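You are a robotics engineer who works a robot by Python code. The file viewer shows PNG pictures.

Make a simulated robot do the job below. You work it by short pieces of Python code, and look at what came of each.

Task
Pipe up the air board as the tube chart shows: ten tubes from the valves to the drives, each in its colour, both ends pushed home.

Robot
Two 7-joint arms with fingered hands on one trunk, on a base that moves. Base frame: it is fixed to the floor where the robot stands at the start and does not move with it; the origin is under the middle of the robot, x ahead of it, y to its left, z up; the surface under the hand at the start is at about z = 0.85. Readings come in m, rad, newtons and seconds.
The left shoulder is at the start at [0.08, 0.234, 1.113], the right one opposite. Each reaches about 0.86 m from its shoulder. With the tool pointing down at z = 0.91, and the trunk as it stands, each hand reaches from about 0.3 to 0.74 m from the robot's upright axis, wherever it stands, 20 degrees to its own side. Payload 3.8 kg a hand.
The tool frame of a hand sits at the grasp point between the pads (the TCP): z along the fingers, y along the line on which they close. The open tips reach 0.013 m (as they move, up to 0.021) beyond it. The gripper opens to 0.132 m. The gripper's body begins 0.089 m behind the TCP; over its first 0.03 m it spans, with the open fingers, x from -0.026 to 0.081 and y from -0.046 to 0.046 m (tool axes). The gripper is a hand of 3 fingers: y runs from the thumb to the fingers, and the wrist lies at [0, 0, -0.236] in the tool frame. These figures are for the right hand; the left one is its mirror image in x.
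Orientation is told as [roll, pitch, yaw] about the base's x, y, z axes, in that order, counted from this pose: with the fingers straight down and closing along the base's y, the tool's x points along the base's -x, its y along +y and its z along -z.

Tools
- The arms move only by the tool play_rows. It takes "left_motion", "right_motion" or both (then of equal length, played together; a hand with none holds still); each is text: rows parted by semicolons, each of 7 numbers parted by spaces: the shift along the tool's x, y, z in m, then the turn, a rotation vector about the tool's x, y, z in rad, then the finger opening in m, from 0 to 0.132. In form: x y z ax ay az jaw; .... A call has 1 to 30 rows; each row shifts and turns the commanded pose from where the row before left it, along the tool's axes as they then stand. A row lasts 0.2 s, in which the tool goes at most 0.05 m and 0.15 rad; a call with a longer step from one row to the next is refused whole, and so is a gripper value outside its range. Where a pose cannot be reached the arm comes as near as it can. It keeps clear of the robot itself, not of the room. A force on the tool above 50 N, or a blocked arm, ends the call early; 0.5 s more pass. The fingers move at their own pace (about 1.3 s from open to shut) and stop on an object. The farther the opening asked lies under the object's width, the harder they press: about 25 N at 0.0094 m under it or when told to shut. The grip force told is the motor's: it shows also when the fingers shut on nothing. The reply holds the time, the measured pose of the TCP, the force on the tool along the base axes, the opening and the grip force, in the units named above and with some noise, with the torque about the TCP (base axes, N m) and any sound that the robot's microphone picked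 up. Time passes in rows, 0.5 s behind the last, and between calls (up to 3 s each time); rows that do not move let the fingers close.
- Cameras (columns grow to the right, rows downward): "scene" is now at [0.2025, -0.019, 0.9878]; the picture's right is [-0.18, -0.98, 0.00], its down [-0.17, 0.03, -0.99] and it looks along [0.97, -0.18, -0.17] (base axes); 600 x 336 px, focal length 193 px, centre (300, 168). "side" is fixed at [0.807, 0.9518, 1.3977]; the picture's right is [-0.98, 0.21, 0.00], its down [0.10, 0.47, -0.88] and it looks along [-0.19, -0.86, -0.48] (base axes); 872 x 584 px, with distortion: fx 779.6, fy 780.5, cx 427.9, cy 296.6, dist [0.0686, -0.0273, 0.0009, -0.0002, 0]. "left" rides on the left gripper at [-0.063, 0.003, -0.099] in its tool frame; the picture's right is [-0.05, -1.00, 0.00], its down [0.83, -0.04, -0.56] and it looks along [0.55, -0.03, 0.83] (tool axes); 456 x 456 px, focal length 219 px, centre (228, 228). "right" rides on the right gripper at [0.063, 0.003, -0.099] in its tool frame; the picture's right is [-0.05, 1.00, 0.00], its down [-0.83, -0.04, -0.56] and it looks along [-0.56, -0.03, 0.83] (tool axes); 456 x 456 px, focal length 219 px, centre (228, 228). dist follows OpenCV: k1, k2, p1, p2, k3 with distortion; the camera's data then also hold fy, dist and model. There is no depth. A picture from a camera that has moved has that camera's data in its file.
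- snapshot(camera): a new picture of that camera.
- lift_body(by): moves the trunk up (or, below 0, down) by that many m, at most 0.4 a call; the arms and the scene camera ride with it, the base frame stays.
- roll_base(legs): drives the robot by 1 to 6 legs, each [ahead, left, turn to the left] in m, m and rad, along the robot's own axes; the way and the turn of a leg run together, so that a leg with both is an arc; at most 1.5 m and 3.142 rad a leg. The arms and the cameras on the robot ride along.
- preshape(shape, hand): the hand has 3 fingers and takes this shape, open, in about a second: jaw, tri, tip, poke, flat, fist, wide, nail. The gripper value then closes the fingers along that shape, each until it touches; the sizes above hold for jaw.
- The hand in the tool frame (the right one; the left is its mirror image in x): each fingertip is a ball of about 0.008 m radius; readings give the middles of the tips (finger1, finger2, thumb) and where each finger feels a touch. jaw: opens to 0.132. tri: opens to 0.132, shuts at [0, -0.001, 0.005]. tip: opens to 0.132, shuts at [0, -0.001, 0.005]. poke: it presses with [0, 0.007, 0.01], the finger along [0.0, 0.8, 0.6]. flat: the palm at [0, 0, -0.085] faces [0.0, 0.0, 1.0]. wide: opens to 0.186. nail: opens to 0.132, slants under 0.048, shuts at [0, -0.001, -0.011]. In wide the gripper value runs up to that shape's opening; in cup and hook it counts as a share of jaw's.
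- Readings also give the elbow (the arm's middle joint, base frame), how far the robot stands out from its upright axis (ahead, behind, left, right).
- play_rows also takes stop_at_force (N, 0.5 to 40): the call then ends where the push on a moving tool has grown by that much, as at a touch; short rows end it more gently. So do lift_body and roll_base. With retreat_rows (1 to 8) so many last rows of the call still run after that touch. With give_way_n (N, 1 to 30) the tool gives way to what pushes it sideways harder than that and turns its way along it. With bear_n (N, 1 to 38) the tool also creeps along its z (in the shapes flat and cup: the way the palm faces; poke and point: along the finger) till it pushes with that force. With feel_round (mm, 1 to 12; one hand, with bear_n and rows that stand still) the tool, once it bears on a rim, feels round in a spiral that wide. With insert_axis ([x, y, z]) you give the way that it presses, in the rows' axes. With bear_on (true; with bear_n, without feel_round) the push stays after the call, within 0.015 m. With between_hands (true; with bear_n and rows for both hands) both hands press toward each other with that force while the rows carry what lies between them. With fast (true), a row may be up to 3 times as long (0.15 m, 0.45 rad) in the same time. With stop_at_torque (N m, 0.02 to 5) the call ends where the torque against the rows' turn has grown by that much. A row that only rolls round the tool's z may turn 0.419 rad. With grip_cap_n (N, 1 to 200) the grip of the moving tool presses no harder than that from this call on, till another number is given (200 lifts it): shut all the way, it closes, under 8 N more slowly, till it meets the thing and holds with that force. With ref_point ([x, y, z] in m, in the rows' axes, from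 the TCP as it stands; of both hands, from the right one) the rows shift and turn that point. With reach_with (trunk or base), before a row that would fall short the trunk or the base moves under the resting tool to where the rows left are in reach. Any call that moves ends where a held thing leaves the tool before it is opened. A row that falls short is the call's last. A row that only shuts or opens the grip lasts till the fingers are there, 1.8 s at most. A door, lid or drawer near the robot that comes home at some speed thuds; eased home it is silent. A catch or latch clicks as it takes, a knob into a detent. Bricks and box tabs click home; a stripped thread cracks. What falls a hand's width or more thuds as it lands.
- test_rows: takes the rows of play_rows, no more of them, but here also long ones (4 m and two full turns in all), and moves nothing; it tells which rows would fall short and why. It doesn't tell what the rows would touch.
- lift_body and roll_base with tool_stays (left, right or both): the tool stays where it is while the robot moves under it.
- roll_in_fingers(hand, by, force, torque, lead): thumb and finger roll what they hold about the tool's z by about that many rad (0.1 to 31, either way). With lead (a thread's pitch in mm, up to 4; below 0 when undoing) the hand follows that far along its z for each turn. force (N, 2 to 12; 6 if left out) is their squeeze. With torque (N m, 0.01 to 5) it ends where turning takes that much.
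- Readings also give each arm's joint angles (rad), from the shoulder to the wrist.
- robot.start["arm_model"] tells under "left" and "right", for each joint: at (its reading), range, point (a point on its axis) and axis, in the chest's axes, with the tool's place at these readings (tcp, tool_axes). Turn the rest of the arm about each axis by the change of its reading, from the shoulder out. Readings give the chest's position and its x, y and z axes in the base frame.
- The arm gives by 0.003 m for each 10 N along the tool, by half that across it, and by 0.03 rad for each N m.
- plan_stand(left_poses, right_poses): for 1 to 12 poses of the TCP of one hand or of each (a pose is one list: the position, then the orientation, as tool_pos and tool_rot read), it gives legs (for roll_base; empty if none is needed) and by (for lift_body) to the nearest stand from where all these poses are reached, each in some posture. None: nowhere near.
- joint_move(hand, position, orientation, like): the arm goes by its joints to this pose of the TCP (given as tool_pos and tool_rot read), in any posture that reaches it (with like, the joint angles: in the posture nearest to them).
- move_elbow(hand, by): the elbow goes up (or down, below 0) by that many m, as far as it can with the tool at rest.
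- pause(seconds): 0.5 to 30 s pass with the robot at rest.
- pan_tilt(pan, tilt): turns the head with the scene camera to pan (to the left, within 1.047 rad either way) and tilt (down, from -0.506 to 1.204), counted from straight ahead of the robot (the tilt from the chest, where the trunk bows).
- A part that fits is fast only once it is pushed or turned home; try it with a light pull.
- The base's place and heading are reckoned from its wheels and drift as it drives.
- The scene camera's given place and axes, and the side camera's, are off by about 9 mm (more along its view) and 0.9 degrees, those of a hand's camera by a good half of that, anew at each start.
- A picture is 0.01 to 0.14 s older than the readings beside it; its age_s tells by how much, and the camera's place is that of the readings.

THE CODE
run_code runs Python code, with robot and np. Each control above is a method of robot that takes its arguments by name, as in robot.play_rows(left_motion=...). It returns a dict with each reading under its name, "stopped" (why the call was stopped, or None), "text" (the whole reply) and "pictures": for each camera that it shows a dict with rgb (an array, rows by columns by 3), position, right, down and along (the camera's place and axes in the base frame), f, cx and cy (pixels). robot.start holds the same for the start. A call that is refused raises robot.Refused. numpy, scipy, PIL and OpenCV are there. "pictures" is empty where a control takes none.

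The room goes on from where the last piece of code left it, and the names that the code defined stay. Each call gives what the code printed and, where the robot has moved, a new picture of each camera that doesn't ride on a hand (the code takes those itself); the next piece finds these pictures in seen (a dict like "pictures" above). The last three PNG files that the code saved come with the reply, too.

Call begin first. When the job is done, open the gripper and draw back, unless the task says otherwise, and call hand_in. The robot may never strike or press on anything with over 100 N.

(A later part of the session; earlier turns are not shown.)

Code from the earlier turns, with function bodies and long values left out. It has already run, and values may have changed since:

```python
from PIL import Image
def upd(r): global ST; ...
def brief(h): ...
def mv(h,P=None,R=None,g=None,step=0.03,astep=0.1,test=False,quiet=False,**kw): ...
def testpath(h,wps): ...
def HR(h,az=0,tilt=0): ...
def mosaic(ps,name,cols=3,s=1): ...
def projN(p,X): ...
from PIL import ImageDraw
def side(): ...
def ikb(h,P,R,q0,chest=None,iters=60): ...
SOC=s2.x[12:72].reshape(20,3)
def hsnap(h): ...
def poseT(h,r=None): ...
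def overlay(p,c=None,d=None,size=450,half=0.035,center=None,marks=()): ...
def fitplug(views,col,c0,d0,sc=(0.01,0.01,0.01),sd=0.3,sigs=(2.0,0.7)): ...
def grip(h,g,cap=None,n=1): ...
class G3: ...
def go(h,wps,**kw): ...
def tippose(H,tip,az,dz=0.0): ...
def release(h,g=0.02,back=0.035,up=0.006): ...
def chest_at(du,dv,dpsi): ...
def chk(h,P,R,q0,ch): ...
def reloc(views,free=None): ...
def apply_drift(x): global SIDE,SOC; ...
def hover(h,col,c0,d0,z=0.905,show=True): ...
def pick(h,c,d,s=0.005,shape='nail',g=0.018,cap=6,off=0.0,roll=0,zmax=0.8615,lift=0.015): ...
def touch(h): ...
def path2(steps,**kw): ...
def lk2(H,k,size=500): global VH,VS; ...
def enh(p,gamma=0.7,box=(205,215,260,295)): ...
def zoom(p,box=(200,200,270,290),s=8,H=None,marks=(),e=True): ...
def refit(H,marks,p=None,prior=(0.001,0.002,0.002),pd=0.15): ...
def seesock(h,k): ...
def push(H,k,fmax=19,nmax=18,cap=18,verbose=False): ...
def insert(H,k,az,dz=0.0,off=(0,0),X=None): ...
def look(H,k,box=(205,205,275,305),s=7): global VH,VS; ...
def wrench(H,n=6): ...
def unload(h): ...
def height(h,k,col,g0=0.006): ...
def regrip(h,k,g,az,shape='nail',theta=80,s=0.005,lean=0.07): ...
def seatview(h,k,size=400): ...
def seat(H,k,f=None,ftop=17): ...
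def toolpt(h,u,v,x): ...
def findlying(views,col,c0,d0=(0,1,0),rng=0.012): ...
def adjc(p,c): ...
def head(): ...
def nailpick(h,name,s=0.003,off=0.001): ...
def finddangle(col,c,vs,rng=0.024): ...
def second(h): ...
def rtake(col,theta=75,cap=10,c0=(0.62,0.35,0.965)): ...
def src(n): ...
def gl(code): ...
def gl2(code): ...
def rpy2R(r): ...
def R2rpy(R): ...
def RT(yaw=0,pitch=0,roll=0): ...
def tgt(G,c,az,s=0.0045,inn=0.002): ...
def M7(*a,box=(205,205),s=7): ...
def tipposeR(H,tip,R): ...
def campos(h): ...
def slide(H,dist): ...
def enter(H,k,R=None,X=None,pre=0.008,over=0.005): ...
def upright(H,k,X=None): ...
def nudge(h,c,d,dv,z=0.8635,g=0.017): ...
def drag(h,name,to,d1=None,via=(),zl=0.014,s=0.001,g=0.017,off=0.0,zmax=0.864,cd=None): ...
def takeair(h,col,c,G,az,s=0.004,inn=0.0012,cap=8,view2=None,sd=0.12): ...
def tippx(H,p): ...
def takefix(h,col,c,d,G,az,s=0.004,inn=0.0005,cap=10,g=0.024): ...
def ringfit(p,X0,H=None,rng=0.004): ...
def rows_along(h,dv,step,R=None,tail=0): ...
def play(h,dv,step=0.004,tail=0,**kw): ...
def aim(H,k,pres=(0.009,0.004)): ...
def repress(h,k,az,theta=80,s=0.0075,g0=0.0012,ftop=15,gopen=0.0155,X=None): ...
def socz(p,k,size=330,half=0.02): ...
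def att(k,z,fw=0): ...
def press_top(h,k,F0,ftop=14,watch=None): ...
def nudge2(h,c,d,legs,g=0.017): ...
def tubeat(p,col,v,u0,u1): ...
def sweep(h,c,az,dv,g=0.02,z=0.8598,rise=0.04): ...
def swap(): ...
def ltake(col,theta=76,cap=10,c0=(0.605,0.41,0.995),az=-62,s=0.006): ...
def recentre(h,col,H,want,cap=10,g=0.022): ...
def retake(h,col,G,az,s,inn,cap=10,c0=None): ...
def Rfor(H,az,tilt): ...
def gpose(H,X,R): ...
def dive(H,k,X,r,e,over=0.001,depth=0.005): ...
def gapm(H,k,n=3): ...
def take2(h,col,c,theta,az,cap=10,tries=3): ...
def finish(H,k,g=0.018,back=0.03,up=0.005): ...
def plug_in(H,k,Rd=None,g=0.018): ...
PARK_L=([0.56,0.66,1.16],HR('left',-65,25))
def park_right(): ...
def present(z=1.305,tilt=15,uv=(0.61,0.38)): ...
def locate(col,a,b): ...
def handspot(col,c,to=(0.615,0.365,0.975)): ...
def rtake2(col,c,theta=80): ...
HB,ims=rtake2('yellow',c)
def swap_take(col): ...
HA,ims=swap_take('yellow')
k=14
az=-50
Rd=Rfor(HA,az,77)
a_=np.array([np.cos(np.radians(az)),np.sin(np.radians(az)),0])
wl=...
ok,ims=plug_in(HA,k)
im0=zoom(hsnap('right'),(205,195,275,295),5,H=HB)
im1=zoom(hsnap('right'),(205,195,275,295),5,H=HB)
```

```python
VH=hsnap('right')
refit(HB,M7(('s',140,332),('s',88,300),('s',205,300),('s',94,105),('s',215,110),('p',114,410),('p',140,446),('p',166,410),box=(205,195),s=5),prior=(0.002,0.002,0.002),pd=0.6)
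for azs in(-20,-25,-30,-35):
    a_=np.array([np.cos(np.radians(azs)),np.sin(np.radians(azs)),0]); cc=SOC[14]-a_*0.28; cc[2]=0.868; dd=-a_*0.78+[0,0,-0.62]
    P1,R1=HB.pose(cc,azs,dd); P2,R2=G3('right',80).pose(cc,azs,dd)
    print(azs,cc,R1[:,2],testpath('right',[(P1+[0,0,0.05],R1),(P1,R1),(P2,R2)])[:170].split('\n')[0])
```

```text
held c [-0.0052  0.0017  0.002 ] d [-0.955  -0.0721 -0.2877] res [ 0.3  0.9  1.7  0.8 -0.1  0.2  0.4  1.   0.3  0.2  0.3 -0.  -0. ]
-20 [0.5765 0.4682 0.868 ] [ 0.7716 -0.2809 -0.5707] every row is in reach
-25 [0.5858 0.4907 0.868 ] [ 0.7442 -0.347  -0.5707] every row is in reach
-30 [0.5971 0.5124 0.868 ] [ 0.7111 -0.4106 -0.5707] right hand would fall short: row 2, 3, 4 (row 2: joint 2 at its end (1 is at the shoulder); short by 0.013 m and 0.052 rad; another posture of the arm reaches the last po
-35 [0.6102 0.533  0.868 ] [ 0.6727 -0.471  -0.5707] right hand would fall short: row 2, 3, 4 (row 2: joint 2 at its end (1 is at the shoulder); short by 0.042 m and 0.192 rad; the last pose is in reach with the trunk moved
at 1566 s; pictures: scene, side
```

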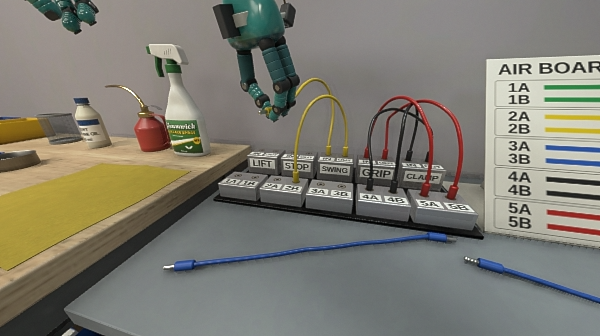

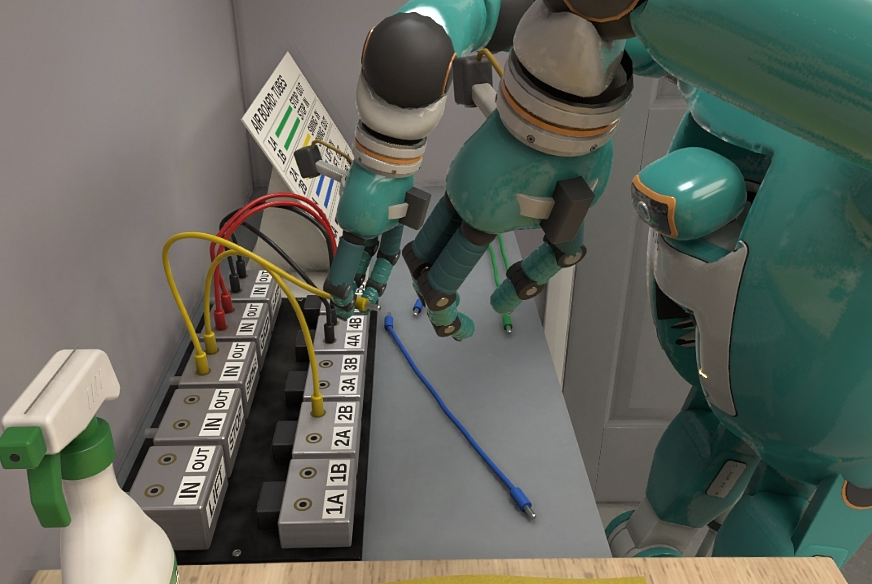

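```python
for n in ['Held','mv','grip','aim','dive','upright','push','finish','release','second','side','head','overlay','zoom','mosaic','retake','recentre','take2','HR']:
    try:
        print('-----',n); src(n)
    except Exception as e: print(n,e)
print(brief('right'),brief('left'),touch('right'))
c,d=HB.world(); print(c,d)
mosaic([overlay(hsnap('right'),c,d,450,0.04),overlay(side(),c,d,450,0.12)],'a.png')
```

```text
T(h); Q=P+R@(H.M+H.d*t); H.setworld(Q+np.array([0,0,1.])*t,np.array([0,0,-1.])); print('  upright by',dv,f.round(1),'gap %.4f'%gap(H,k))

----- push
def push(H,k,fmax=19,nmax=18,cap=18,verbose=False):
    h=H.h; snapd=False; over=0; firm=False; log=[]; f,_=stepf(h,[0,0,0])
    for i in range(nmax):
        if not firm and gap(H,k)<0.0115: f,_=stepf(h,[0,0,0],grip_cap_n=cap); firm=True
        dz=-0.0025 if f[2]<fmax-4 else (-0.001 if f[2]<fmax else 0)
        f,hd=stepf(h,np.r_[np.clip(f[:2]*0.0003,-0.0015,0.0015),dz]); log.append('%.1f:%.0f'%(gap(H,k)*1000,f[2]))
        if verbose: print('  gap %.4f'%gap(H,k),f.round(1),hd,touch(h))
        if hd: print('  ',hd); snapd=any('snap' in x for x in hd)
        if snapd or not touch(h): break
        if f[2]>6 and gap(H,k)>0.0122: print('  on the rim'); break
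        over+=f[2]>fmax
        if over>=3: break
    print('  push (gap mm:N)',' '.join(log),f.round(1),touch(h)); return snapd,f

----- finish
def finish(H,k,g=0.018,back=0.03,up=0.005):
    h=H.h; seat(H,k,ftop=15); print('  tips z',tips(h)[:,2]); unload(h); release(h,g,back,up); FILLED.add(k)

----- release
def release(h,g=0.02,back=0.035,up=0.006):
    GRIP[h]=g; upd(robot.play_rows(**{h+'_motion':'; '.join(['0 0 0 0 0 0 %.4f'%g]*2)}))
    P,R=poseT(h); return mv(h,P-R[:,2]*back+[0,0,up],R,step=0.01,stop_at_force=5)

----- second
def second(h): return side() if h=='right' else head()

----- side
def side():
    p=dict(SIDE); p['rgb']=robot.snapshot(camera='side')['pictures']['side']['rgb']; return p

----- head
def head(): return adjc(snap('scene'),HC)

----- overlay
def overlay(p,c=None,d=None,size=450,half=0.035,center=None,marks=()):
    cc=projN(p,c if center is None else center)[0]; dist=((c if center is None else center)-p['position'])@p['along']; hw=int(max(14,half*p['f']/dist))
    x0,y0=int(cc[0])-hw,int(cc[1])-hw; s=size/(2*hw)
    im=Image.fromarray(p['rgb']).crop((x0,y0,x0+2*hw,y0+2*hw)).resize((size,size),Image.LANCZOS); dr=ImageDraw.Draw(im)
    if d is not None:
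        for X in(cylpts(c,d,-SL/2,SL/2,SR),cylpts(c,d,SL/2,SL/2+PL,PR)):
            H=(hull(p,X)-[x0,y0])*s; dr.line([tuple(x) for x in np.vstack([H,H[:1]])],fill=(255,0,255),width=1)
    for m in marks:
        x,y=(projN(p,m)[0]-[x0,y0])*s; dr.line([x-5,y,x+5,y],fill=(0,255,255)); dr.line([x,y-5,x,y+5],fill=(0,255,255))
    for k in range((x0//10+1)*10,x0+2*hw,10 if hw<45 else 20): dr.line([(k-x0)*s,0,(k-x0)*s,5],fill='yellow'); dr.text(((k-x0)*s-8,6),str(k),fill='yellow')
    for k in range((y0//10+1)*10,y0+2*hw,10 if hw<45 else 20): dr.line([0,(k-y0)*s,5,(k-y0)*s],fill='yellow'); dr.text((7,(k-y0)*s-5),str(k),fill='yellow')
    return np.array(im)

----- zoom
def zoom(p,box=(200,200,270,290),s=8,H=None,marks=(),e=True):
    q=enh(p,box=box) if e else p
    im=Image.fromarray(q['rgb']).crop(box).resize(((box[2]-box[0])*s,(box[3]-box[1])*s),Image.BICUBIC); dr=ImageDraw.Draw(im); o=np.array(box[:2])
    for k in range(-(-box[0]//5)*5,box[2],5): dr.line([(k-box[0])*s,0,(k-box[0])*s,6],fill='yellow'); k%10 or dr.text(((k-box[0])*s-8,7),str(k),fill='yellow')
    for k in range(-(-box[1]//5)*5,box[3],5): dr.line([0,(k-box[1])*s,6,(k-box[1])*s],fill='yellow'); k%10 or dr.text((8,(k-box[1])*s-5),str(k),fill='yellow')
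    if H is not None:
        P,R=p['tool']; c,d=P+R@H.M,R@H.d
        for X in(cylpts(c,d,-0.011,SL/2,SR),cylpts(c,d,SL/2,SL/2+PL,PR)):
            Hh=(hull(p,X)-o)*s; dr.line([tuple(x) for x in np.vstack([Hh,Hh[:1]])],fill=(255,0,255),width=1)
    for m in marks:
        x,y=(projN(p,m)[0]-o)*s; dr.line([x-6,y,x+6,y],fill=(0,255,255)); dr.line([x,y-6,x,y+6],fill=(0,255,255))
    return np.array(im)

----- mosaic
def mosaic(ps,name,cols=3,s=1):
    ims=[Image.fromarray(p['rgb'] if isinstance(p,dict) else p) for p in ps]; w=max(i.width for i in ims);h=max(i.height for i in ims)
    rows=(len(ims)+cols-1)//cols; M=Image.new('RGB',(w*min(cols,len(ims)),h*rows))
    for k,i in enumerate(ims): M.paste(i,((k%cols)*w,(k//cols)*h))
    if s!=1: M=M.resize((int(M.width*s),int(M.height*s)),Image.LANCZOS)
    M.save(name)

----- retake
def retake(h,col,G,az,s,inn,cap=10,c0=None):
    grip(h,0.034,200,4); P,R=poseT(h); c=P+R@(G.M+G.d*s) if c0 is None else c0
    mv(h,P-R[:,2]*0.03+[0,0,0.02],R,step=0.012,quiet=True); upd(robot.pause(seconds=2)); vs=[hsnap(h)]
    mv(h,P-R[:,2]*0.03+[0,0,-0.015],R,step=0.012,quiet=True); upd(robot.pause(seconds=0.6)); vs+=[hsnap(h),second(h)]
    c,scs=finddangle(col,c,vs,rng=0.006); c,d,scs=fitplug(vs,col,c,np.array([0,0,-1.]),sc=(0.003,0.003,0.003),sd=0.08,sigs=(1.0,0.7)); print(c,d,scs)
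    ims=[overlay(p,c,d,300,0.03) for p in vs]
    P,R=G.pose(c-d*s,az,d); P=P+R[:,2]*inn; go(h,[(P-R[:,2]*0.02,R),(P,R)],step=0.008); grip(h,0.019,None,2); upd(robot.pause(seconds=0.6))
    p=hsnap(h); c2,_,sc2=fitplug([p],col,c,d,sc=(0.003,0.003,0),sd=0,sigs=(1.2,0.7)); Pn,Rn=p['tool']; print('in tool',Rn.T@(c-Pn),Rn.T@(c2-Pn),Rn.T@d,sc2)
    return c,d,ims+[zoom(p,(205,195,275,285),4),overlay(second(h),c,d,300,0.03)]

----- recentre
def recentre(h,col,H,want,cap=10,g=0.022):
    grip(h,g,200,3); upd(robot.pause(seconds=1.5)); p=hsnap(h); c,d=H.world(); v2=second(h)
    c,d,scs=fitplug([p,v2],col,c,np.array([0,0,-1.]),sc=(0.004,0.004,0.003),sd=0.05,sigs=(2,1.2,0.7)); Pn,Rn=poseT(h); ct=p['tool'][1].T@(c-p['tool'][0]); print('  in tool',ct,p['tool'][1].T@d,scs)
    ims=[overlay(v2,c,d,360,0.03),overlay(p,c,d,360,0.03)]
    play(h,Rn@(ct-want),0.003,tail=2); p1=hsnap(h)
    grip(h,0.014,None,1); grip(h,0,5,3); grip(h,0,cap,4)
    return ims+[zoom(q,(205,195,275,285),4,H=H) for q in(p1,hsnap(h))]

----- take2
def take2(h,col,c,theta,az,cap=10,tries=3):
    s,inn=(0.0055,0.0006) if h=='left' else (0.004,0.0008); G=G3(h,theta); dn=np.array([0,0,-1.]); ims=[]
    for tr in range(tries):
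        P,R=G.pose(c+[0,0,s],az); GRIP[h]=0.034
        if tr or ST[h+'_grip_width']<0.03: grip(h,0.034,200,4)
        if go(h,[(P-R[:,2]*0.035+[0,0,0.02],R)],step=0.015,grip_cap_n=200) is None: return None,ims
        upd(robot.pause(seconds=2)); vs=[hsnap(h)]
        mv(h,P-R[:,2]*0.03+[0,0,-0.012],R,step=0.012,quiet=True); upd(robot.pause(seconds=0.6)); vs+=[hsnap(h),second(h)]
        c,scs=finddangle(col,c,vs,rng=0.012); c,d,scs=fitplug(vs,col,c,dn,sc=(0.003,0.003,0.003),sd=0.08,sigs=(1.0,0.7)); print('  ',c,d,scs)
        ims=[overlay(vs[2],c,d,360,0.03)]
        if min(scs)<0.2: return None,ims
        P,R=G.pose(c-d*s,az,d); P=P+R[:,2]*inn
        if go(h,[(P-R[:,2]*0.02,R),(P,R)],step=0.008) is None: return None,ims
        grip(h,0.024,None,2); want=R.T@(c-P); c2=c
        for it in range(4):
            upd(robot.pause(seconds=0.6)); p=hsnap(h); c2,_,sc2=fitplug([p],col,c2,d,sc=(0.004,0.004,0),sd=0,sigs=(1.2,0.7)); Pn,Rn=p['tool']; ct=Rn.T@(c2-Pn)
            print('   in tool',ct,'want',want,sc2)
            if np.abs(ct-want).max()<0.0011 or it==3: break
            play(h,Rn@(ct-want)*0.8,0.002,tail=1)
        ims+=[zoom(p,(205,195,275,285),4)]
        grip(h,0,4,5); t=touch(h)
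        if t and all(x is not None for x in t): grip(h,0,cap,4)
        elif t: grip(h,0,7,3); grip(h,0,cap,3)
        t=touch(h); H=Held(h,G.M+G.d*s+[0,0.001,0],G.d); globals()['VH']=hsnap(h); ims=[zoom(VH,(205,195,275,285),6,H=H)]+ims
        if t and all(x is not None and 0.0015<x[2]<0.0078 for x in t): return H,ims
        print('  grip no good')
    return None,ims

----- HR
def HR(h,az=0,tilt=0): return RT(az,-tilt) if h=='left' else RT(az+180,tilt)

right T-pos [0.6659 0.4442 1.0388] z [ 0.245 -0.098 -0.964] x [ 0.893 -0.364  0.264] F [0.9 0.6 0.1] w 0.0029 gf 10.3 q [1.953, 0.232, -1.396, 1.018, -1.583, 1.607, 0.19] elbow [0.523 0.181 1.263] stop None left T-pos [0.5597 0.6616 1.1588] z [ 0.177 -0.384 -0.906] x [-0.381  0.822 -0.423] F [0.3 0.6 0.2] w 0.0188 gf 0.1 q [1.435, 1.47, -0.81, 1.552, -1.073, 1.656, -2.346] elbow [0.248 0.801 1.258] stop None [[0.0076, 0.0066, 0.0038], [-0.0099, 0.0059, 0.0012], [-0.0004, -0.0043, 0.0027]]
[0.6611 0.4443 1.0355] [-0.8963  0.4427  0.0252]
at 1566 s; pictures: a.png
```

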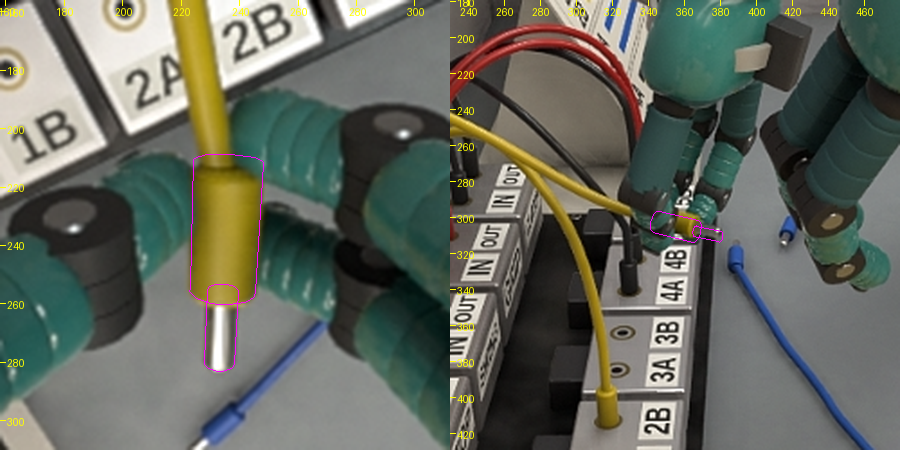

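```python
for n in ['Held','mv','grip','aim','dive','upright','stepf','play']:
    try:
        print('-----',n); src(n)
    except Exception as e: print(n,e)
p=side(); im=Image.fromarray(p['rgb']); dr=ImageDraw.Draw(im)
for X in [(0.5765,0.468,0.85),(0.586,0.491,0.85)]:
    x,y=projN(p,np.array(X))[0]; dr.ellipse([x-3,y-3,x+3,y+3],outline='red')
im.resize((1308,876)).save('a.png')
```

```text
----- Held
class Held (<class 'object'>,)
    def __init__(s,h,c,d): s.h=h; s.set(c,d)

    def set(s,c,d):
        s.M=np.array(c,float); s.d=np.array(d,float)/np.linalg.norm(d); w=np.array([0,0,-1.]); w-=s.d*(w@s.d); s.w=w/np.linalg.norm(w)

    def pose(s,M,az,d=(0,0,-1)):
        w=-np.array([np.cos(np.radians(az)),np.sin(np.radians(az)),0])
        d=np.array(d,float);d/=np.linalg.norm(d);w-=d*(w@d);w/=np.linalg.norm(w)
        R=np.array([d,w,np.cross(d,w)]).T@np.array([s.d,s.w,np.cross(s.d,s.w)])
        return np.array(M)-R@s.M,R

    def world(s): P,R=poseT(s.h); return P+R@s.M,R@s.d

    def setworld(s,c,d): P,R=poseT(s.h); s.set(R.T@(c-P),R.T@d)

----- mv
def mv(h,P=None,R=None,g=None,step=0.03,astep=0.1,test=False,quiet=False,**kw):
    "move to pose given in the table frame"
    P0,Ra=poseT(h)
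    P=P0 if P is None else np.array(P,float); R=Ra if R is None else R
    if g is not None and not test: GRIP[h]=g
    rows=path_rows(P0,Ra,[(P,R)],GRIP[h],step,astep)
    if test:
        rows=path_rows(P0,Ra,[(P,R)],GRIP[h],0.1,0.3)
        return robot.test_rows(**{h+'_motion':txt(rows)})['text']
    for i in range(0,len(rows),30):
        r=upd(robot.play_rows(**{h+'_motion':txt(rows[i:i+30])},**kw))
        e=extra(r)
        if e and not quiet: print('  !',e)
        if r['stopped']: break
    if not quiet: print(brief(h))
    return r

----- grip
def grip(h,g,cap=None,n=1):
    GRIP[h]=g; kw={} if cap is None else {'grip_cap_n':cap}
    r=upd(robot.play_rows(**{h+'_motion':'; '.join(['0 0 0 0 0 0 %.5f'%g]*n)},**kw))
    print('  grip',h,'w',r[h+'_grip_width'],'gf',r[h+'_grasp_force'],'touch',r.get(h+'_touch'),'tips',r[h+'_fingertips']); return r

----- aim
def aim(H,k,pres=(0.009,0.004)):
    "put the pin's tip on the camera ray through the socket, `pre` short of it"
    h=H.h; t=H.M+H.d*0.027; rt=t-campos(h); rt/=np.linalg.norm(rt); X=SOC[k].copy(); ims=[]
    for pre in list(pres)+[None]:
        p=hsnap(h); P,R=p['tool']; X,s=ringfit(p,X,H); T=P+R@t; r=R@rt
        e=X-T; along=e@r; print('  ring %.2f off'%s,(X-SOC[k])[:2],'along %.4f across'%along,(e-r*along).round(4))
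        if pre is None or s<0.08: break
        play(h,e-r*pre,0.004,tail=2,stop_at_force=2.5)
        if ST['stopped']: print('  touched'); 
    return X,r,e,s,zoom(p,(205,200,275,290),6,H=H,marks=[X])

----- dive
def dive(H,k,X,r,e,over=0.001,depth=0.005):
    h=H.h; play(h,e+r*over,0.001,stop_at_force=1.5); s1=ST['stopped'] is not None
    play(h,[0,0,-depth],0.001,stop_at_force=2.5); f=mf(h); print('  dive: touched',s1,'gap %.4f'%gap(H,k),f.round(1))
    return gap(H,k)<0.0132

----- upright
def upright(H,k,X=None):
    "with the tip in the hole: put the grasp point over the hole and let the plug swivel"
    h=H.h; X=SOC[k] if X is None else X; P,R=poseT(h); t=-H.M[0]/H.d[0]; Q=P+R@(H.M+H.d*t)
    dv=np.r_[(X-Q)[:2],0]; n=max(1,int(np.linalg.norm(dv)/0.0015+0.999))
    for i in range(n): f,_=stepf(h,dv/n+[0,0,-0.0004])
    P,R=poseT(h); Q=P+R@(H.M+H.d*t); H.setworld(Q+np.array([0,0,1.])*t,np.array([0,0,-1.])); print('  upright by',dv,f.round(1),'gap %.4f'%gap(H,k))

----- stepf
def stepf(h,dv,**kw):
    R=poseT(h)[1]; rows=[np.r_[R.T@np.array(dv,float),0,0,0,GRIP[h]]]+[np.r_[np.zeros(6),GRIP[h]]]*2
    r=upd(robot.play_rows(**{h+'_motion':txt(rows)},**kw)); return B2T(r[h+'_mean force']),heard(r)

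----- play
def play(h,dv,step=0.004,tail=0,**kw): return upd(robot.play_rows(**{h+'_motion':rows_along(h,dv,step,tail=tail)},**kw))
at 1566 s; pictures: a.png
```

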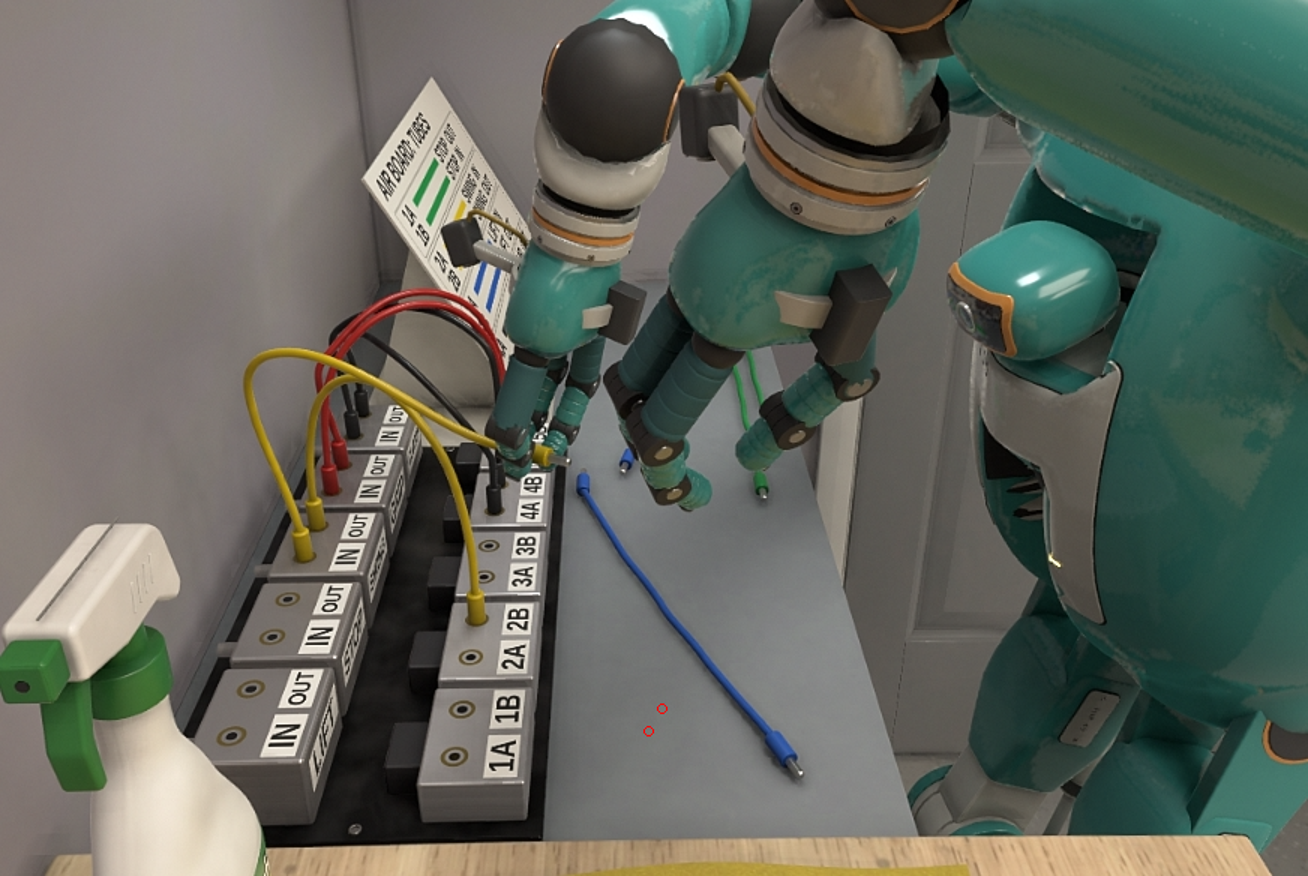

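```python
azs=-20; a=np.array([np.cos(np.radians(azs)),np.sin(np.radians(azs)),0]); dd=-a*0.78+[0,0,-0.62]; cc=np.array([0.5765,0.468,0.868])
P,R=HB.pose(cc,azs,dd); print(P,R[:,2])
Pm,Rm=HB.pose([0.615,0.455,0.975],azs,-a*0.93+[0,0,-0.36])
r=go('right',[(Pm,Rm),(P+[0,0,0.03],R)],step=0.015,astep=0.06)
print(touch('right'))
c,d=HB.world()
mosaic([overlay(hsnap('right'),c,d,450,0.04),overlay(side(),c,d,450,0.08)],'a.png')
```

```text
[0.5784 0.4696 0.8733] [ 0.7716 -0.2809 -0.5707]
right T-pos [0.5782 0.4686 0.9045] z [ 0.768 -0.283 -0.574] x [ 0.564 -0.125  0.816] F [-0.2 -0.2  0.2] w 0.0029 gf 9.8 q [1.934, -0.218, -1.847, 1.19, -1.969, 1.686, 0.766] elbow [0.449 0.287 1.196] stop None
[[0.0079, 0.0077, 0.0042], [-0.01, 0.0055, 0.0023], [0.0002, -0.0033, 0.0028]]
at 1569 s; pictures: scene, side, a.png
```

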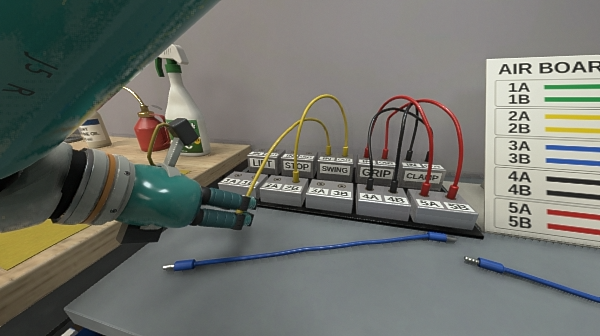

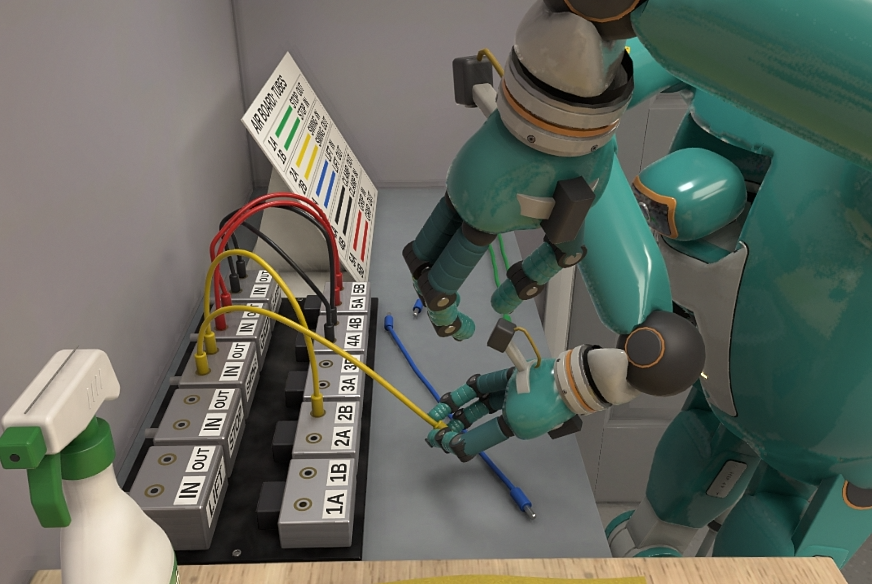

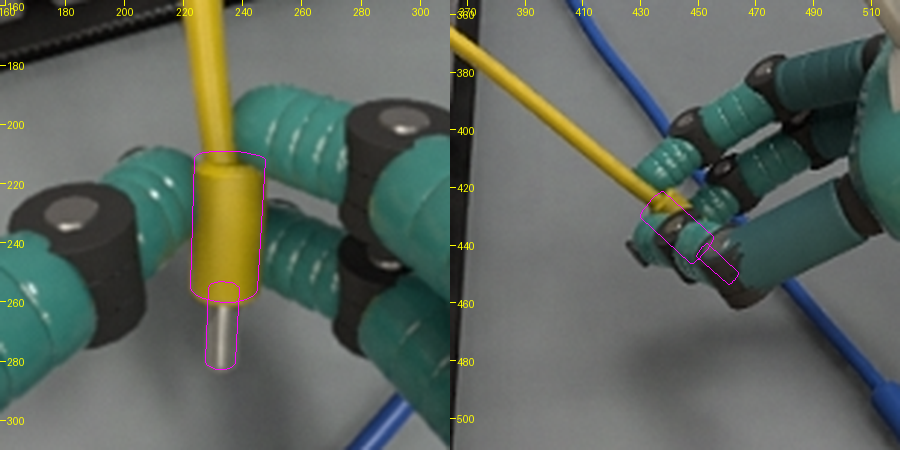

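```python
r=mv('right',P+[0,0,-0.002],R,step=0.004,stop_at_force=2)
c,d=HB.world(); print(c,d,c+d*0.027)
grip('right',0.012,None,2); grip('right',0.024,200,3); upd(robot.pause(seconds=1.0))
vs=[hsnap('right'),side()]
c1,d1,scs=fitplug(vs[:1],'yellow',c,d,sc=(0.006,0.006,0.004),sd=0.2,sigs=(3,1.5,0.7)); print(c1,d1,scs)
mosaic([overlay(p,c1,d1,450,0.04) for p in vs],'a.png')
```

```text
right T-pos [0.5773 0.4699 0.871 ] z [ 0.771 -0.281 -0.571] x [ 0.56  -0.127  0.819] F [1.1 0.5 0.9] w 0.0029 gf 10.4 q [1.866, -0.274, -1.906, 1.114, -2.0, 1.651, 0.778] elbow [0.438 0.287 1.169] stop None
[0.5755 0.4684 0.8658] [-0.7351  0.2704 -0.6217] [0.5556 0.4757 0.849 ]
  grip right w 0.0115 gf 0.0 touch None tips [[0.012, 0.0142, 0.0061], [-0.0121, 0.0143, 0.0046], [0.0001, -0.0144, 0.0039]]
  grip right w 0.0227 gf 0.1 touch None tips [[0.0122, 0.0199, 0.0057], [-0.0124, 0.0206, 0.0057], [0.0004, -0.0208, 0.0041]]
[0.5739 0.4695 0.8676] [-0.7082  0.1621 -0.6871] [0.42]
at 1574 s; pictures: scene, side, a.png
```

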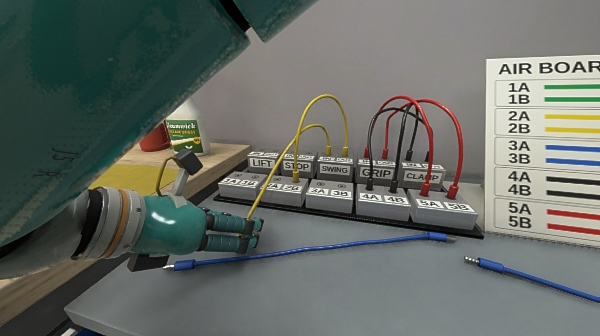

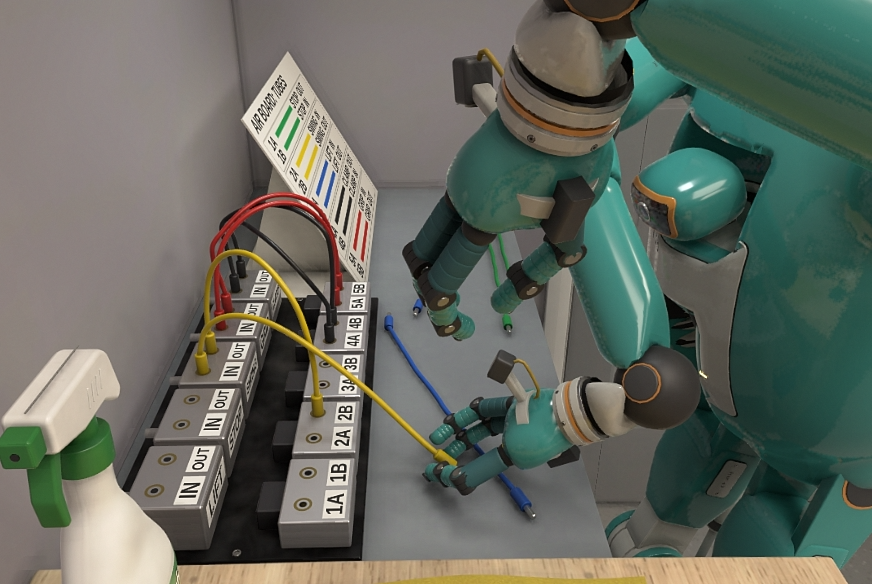

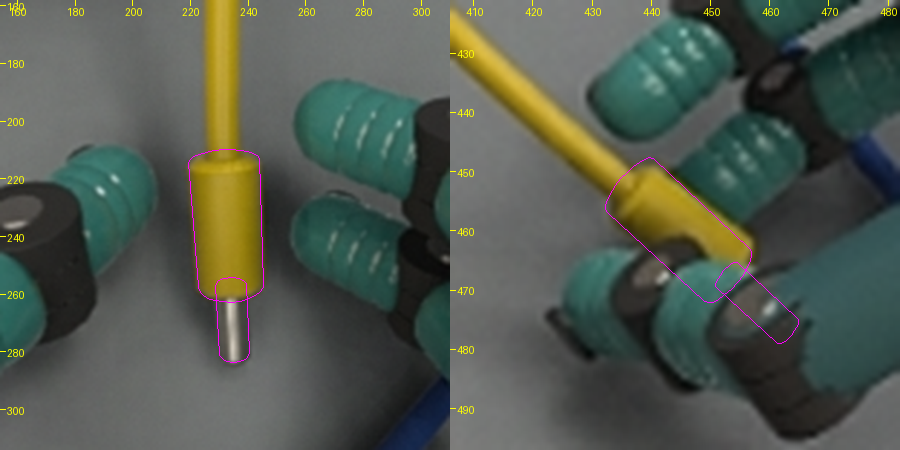

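```python
Pn,Rn=poseT('right'); mv('right',Pn-Rn[:,2]*0.03+[0,0,0.01],Rn,step=0.008,quiet=True)
upd(robot.pause(seconds=0.5)); v1=hsnap('right')
G=G3('right',80); P,R=G.pose(c1-d1*0.004,-15,d1); print(P,R[:,2])
r=go('right',[(P-R[:,2]*0.045,R)],step=0.012,astep=0.08)
upd(robot.pause(seconds=0.6)); vs=[v1,hsnap('right'),side(),head()]
c2,d2,scs=fitplug(vs[:3],'yellow',c1,d1,sc=(0.004,0.004,0.003),sd=0.15,sigs=(1.5,0.7)); print(c2,d2,scs,c2+d2*0.027)
mosaic([overlay(p,c2,d2,400,0.035) for p in vs],'a.png',cols=4)
```

```text
[0.5741 0.4687 0.8742] [ 0.5239 -0.1739 -0.8338]
right T-pos [0.5509 0.4764 0.9114] z [ 0.525 -0.176 -0.833] x [ 0.812 -0.191  0.552] F [-0.8 -1.1 -0.8] w 0.0227 gf 0.1 q [1.913, -0.03, -1.644, 1.337, -1.841, 1.569, 0.663] elbow [0.485 0.244 1.215] stop None
[0.5731 0.4705 0.8684] [-0.7577  0.1911 -0.624 ] [0.47, 0.48, 0.5] [0.5527 0.4757 0.8515]
at 1578 s; pictures: scene, side, a.png
```

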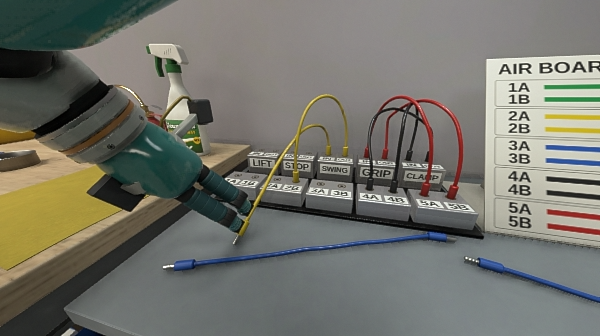

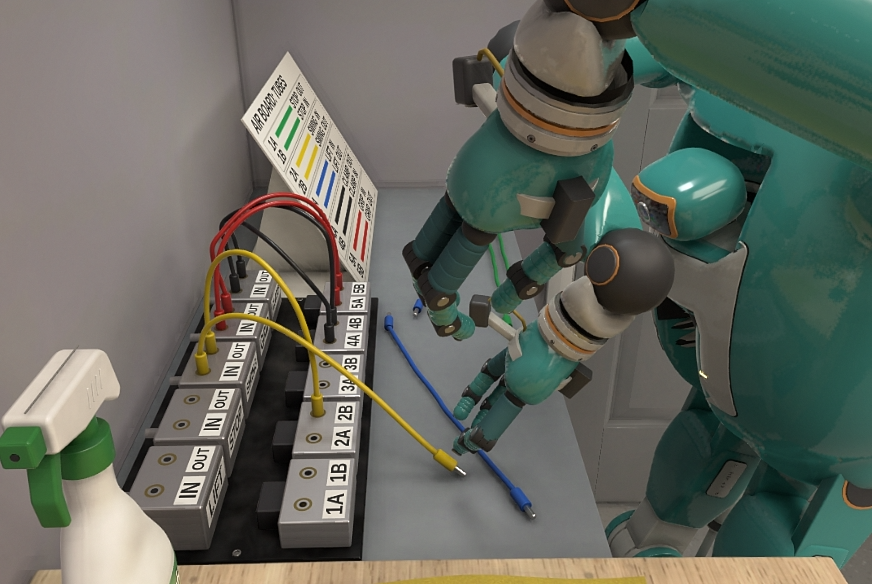

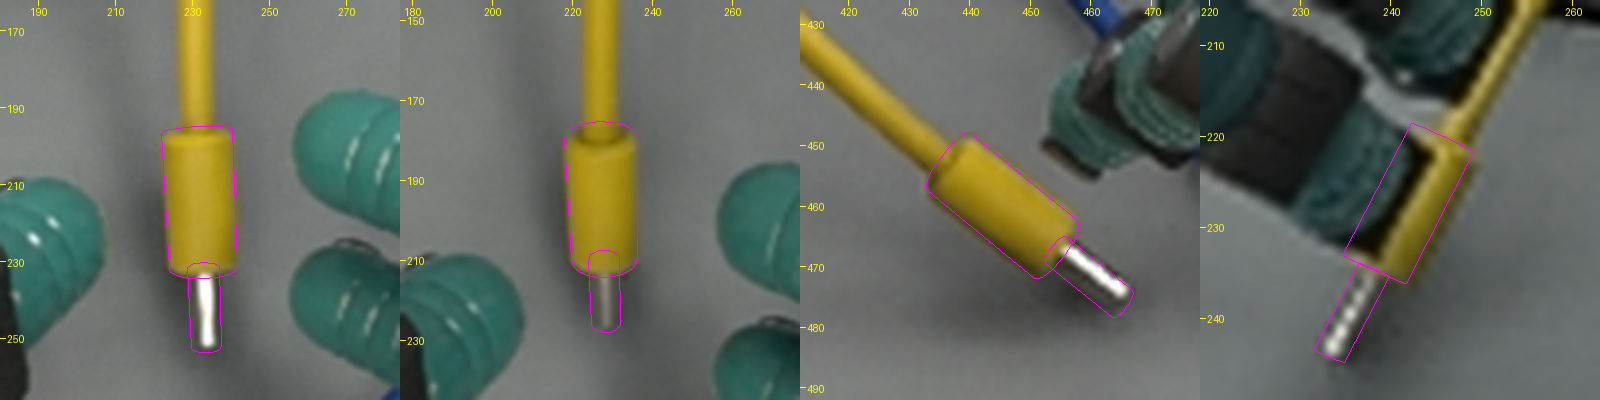

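```python
HB,ims=takefix('right','yellow',c2,d2,G3('right',80),-14)
print(HB and (HB.M,HB.d),touch('right'))
VH=hsnap('right')
mosaic(ims+[zoom(VH,(205,195,275,285),6,H=HB)],'a.png',cols=3)
```

```text
right T-pos [0.5611 0.4716 0.9008] z [ 0.466 -0.113 -0.878] x [ 0.851 -0.213  0.479] F [0.4 0.3 1. ] w 0.0227 gf 0.0 q [1.869, 0.047, -1.628, 1.381, -1.852, 1.489, 0.637] elbow [0.505 0.223 1.212] stop None
  near [0.5733 0.4704 0.868 ] [-0.761   0.168  -0.6266] [0.46, 0.43]
  in tool [-0.003  -0.0013  0.0043] [-0.9842 -0.0009  0.1771] tips z [0.8748 0.8631 0.8691] []
  grip right w 0.015 gf 0.0 touch None tips [[0.0113, 0.0149, 0.0047], [-0.0121, 0.0158, 0.006], [0.0002, -0.0145, 0.0035]]
  grip right w 0.0063 gf 5.1 touch [[0.0068, 0.0068, 0.0047], [-0.0108, 0.0048, 0.0061], [-0.0017, -0.0062, 0.0054]] tips [[0.0117, 0.0126, 0.0049], [-0.0125, 0.0111, 0.0055], [0.0003, -0.0129, 0.0039]]
  grip right w 0.0064 gf 10.1 touch [[0.0081, 0.0062, 0.0049], [-0.0111, 0.0056, 0.0067], [-0.0013, -0.0047, 0.0052]] tips [[0.0117, 0.0114, 0.0046], [-0.0125, 0.0111, 0.0055], [0.0007, -0.0126, 0.0042]]
(array([-0.0039,  0.    ,  0.0052]), array([-0.9848,  0.    ,  0.1736])) [[0.0081, 0.0062, 0.0049], [-0.0111, 0.0056, 0.0067], [-0.0013, -0.0047, 0.0052]]
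at 1585 s; pictures: scene, side, a.png
```

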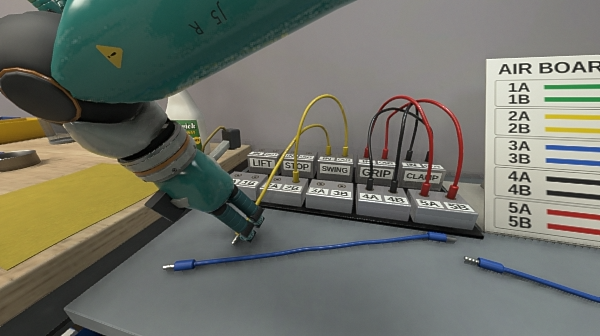

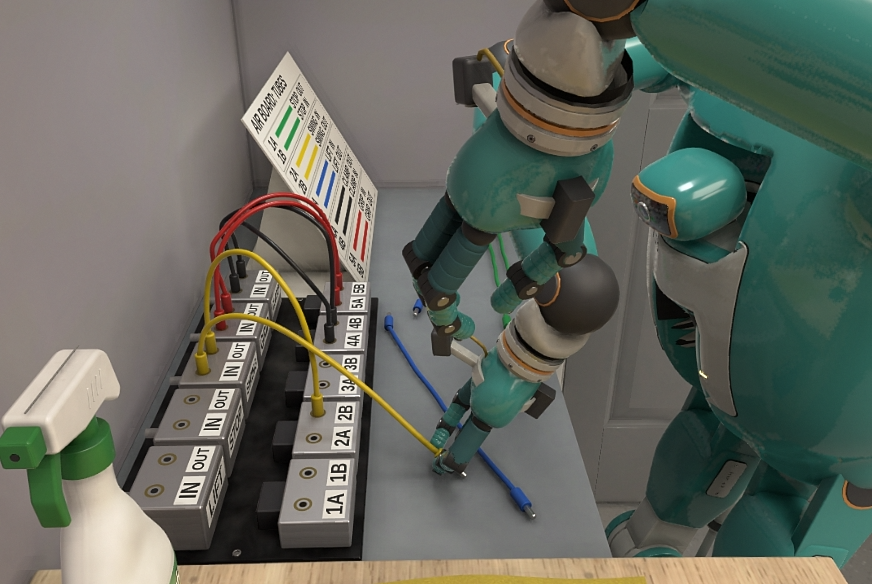

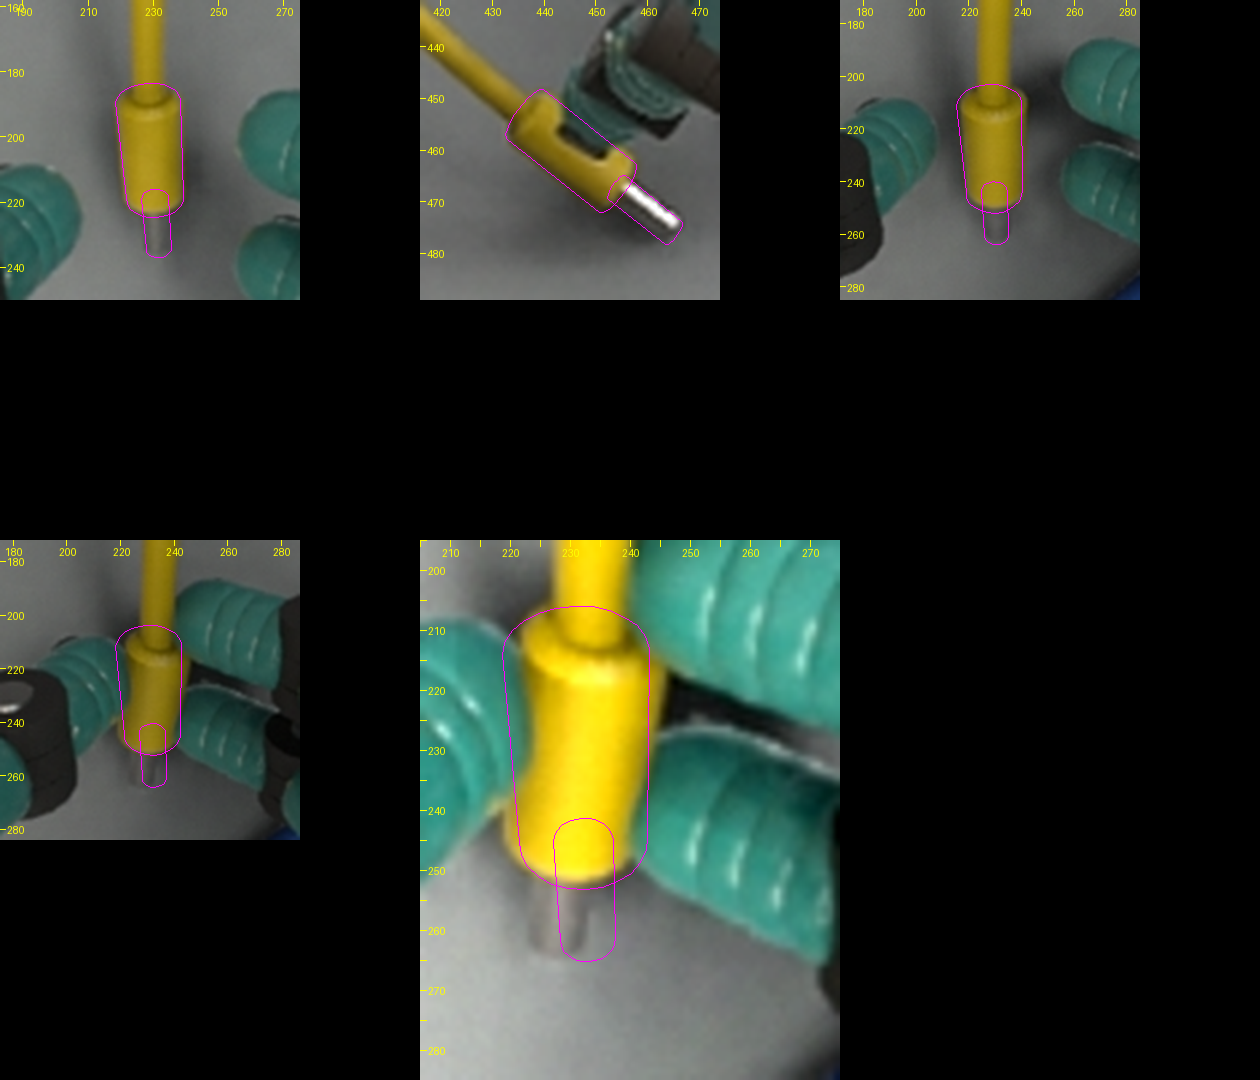

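```python
refit(HB,M7(('s',84,288),('s',247,150),('s',226,280),('s',152,343),('s',102,95),('p',110,380),('p',167,380),('p',137,417),box=(205,195),s=6))
k=2
for az in (-15,-12,-8):
    wps=[((0.59,0.465,0.92),Rfor(HB,az,33)),((0.65,0.465,0.96),Rfor(HB,az,52)),tippose(HB,SOC[k]+[-0.006,0,0.016],az),tippose(HB,SOC[k]+[0,0,-0.016],az)]
    print(az,testpath('right',wps)[:300], wps[-1][0],wps[-1][1][:,2], wps[-1][0]-wps[-1][1][:,2]*0.236)
```

```text
held c [-0.0029  0.0005  0.0047] d [-0.9768 -0.1301  0.17  ] res [-1.1  0.2  0.1  0.  -0.9  1.   0.6  1.9 -0.3  0.9  0.3 -0.2 -0. ]
-15 every row is in reach
right fingertips at the last pose, as now bent (base frame): [[0.786, 0.301, 0.918], [0.782, 0.3, 0.895], [0.792, 0.322, 0.904]] [0.7036 0.4652 0.905 ] [ 0.9519 -0.2551 -0.17  ] [0.479  0.5254 0.9451]
-12 every row is in reach
right fingertips at the last pose, as now bent (base frame): [[0.786, 0.301, 0.918], [0.782, 0.3, 0.895], [0.792, 0.322, 0.904]] [0.7036 0.465  0.905 ] [ 0.9639 -0.2049 -0.17  ] [0.4761 0.5134 0.9451]
-8 every row is in reach
right fingertips at the last pose, as now bent (base frame): [[0.787, 0.301, 0.919], [0.783, 0.299, 0.895], [0.791, 0.323, 0.904]] [0.7034 0.4647 0.905 ] [ 0.9759 -0.1371 -0.17  ] [0.4731 0.4971 0.9451]
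at 1585 s; pictures: scene, side
```

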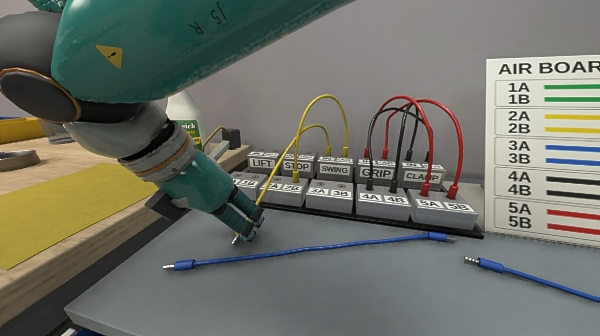

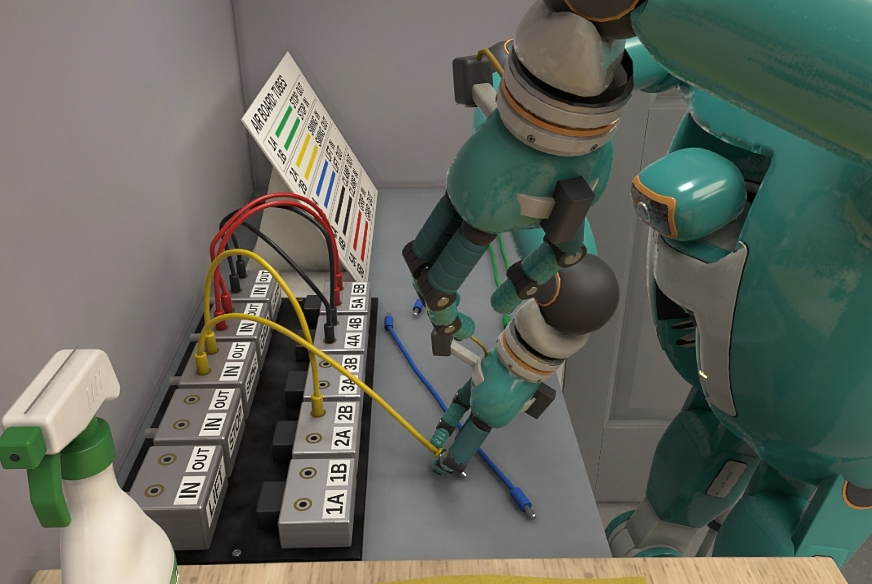

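```python
az=-15
wps=[((0.59,0.465,0.92),Rfor(HB,az,33)),((0.65,0.465,0.96),Rfor(HB,az,52)),tippose(HB,SOC[k]+[-0.006,0,0.016],az)]
r=go('right',wps,step=0.012,astep=0.06); upd(robot.pause(seconds=0.6)); look(HB,k)
```

```text
right T-pos [0.6982 0.4661 0.9382] z [ 0.954 -0.249 -0.166] x [0.19  0.078 0.979] F [ 0.1 -0.3  0. ] w 0.0064 gf 10.3 q [1.845, -0.291, -2.145, 0.895, -2.264, 1.63, 0.602] elbow [0.443 0.287 1.157] stop None
[[0.0079, 0.0055, 0.0043], [-0.0111, 0.0055, 0.0062], [-0.0012, -0.0063, 0.0046]]
at 1590 s; pictures: scene, side, a.png
```

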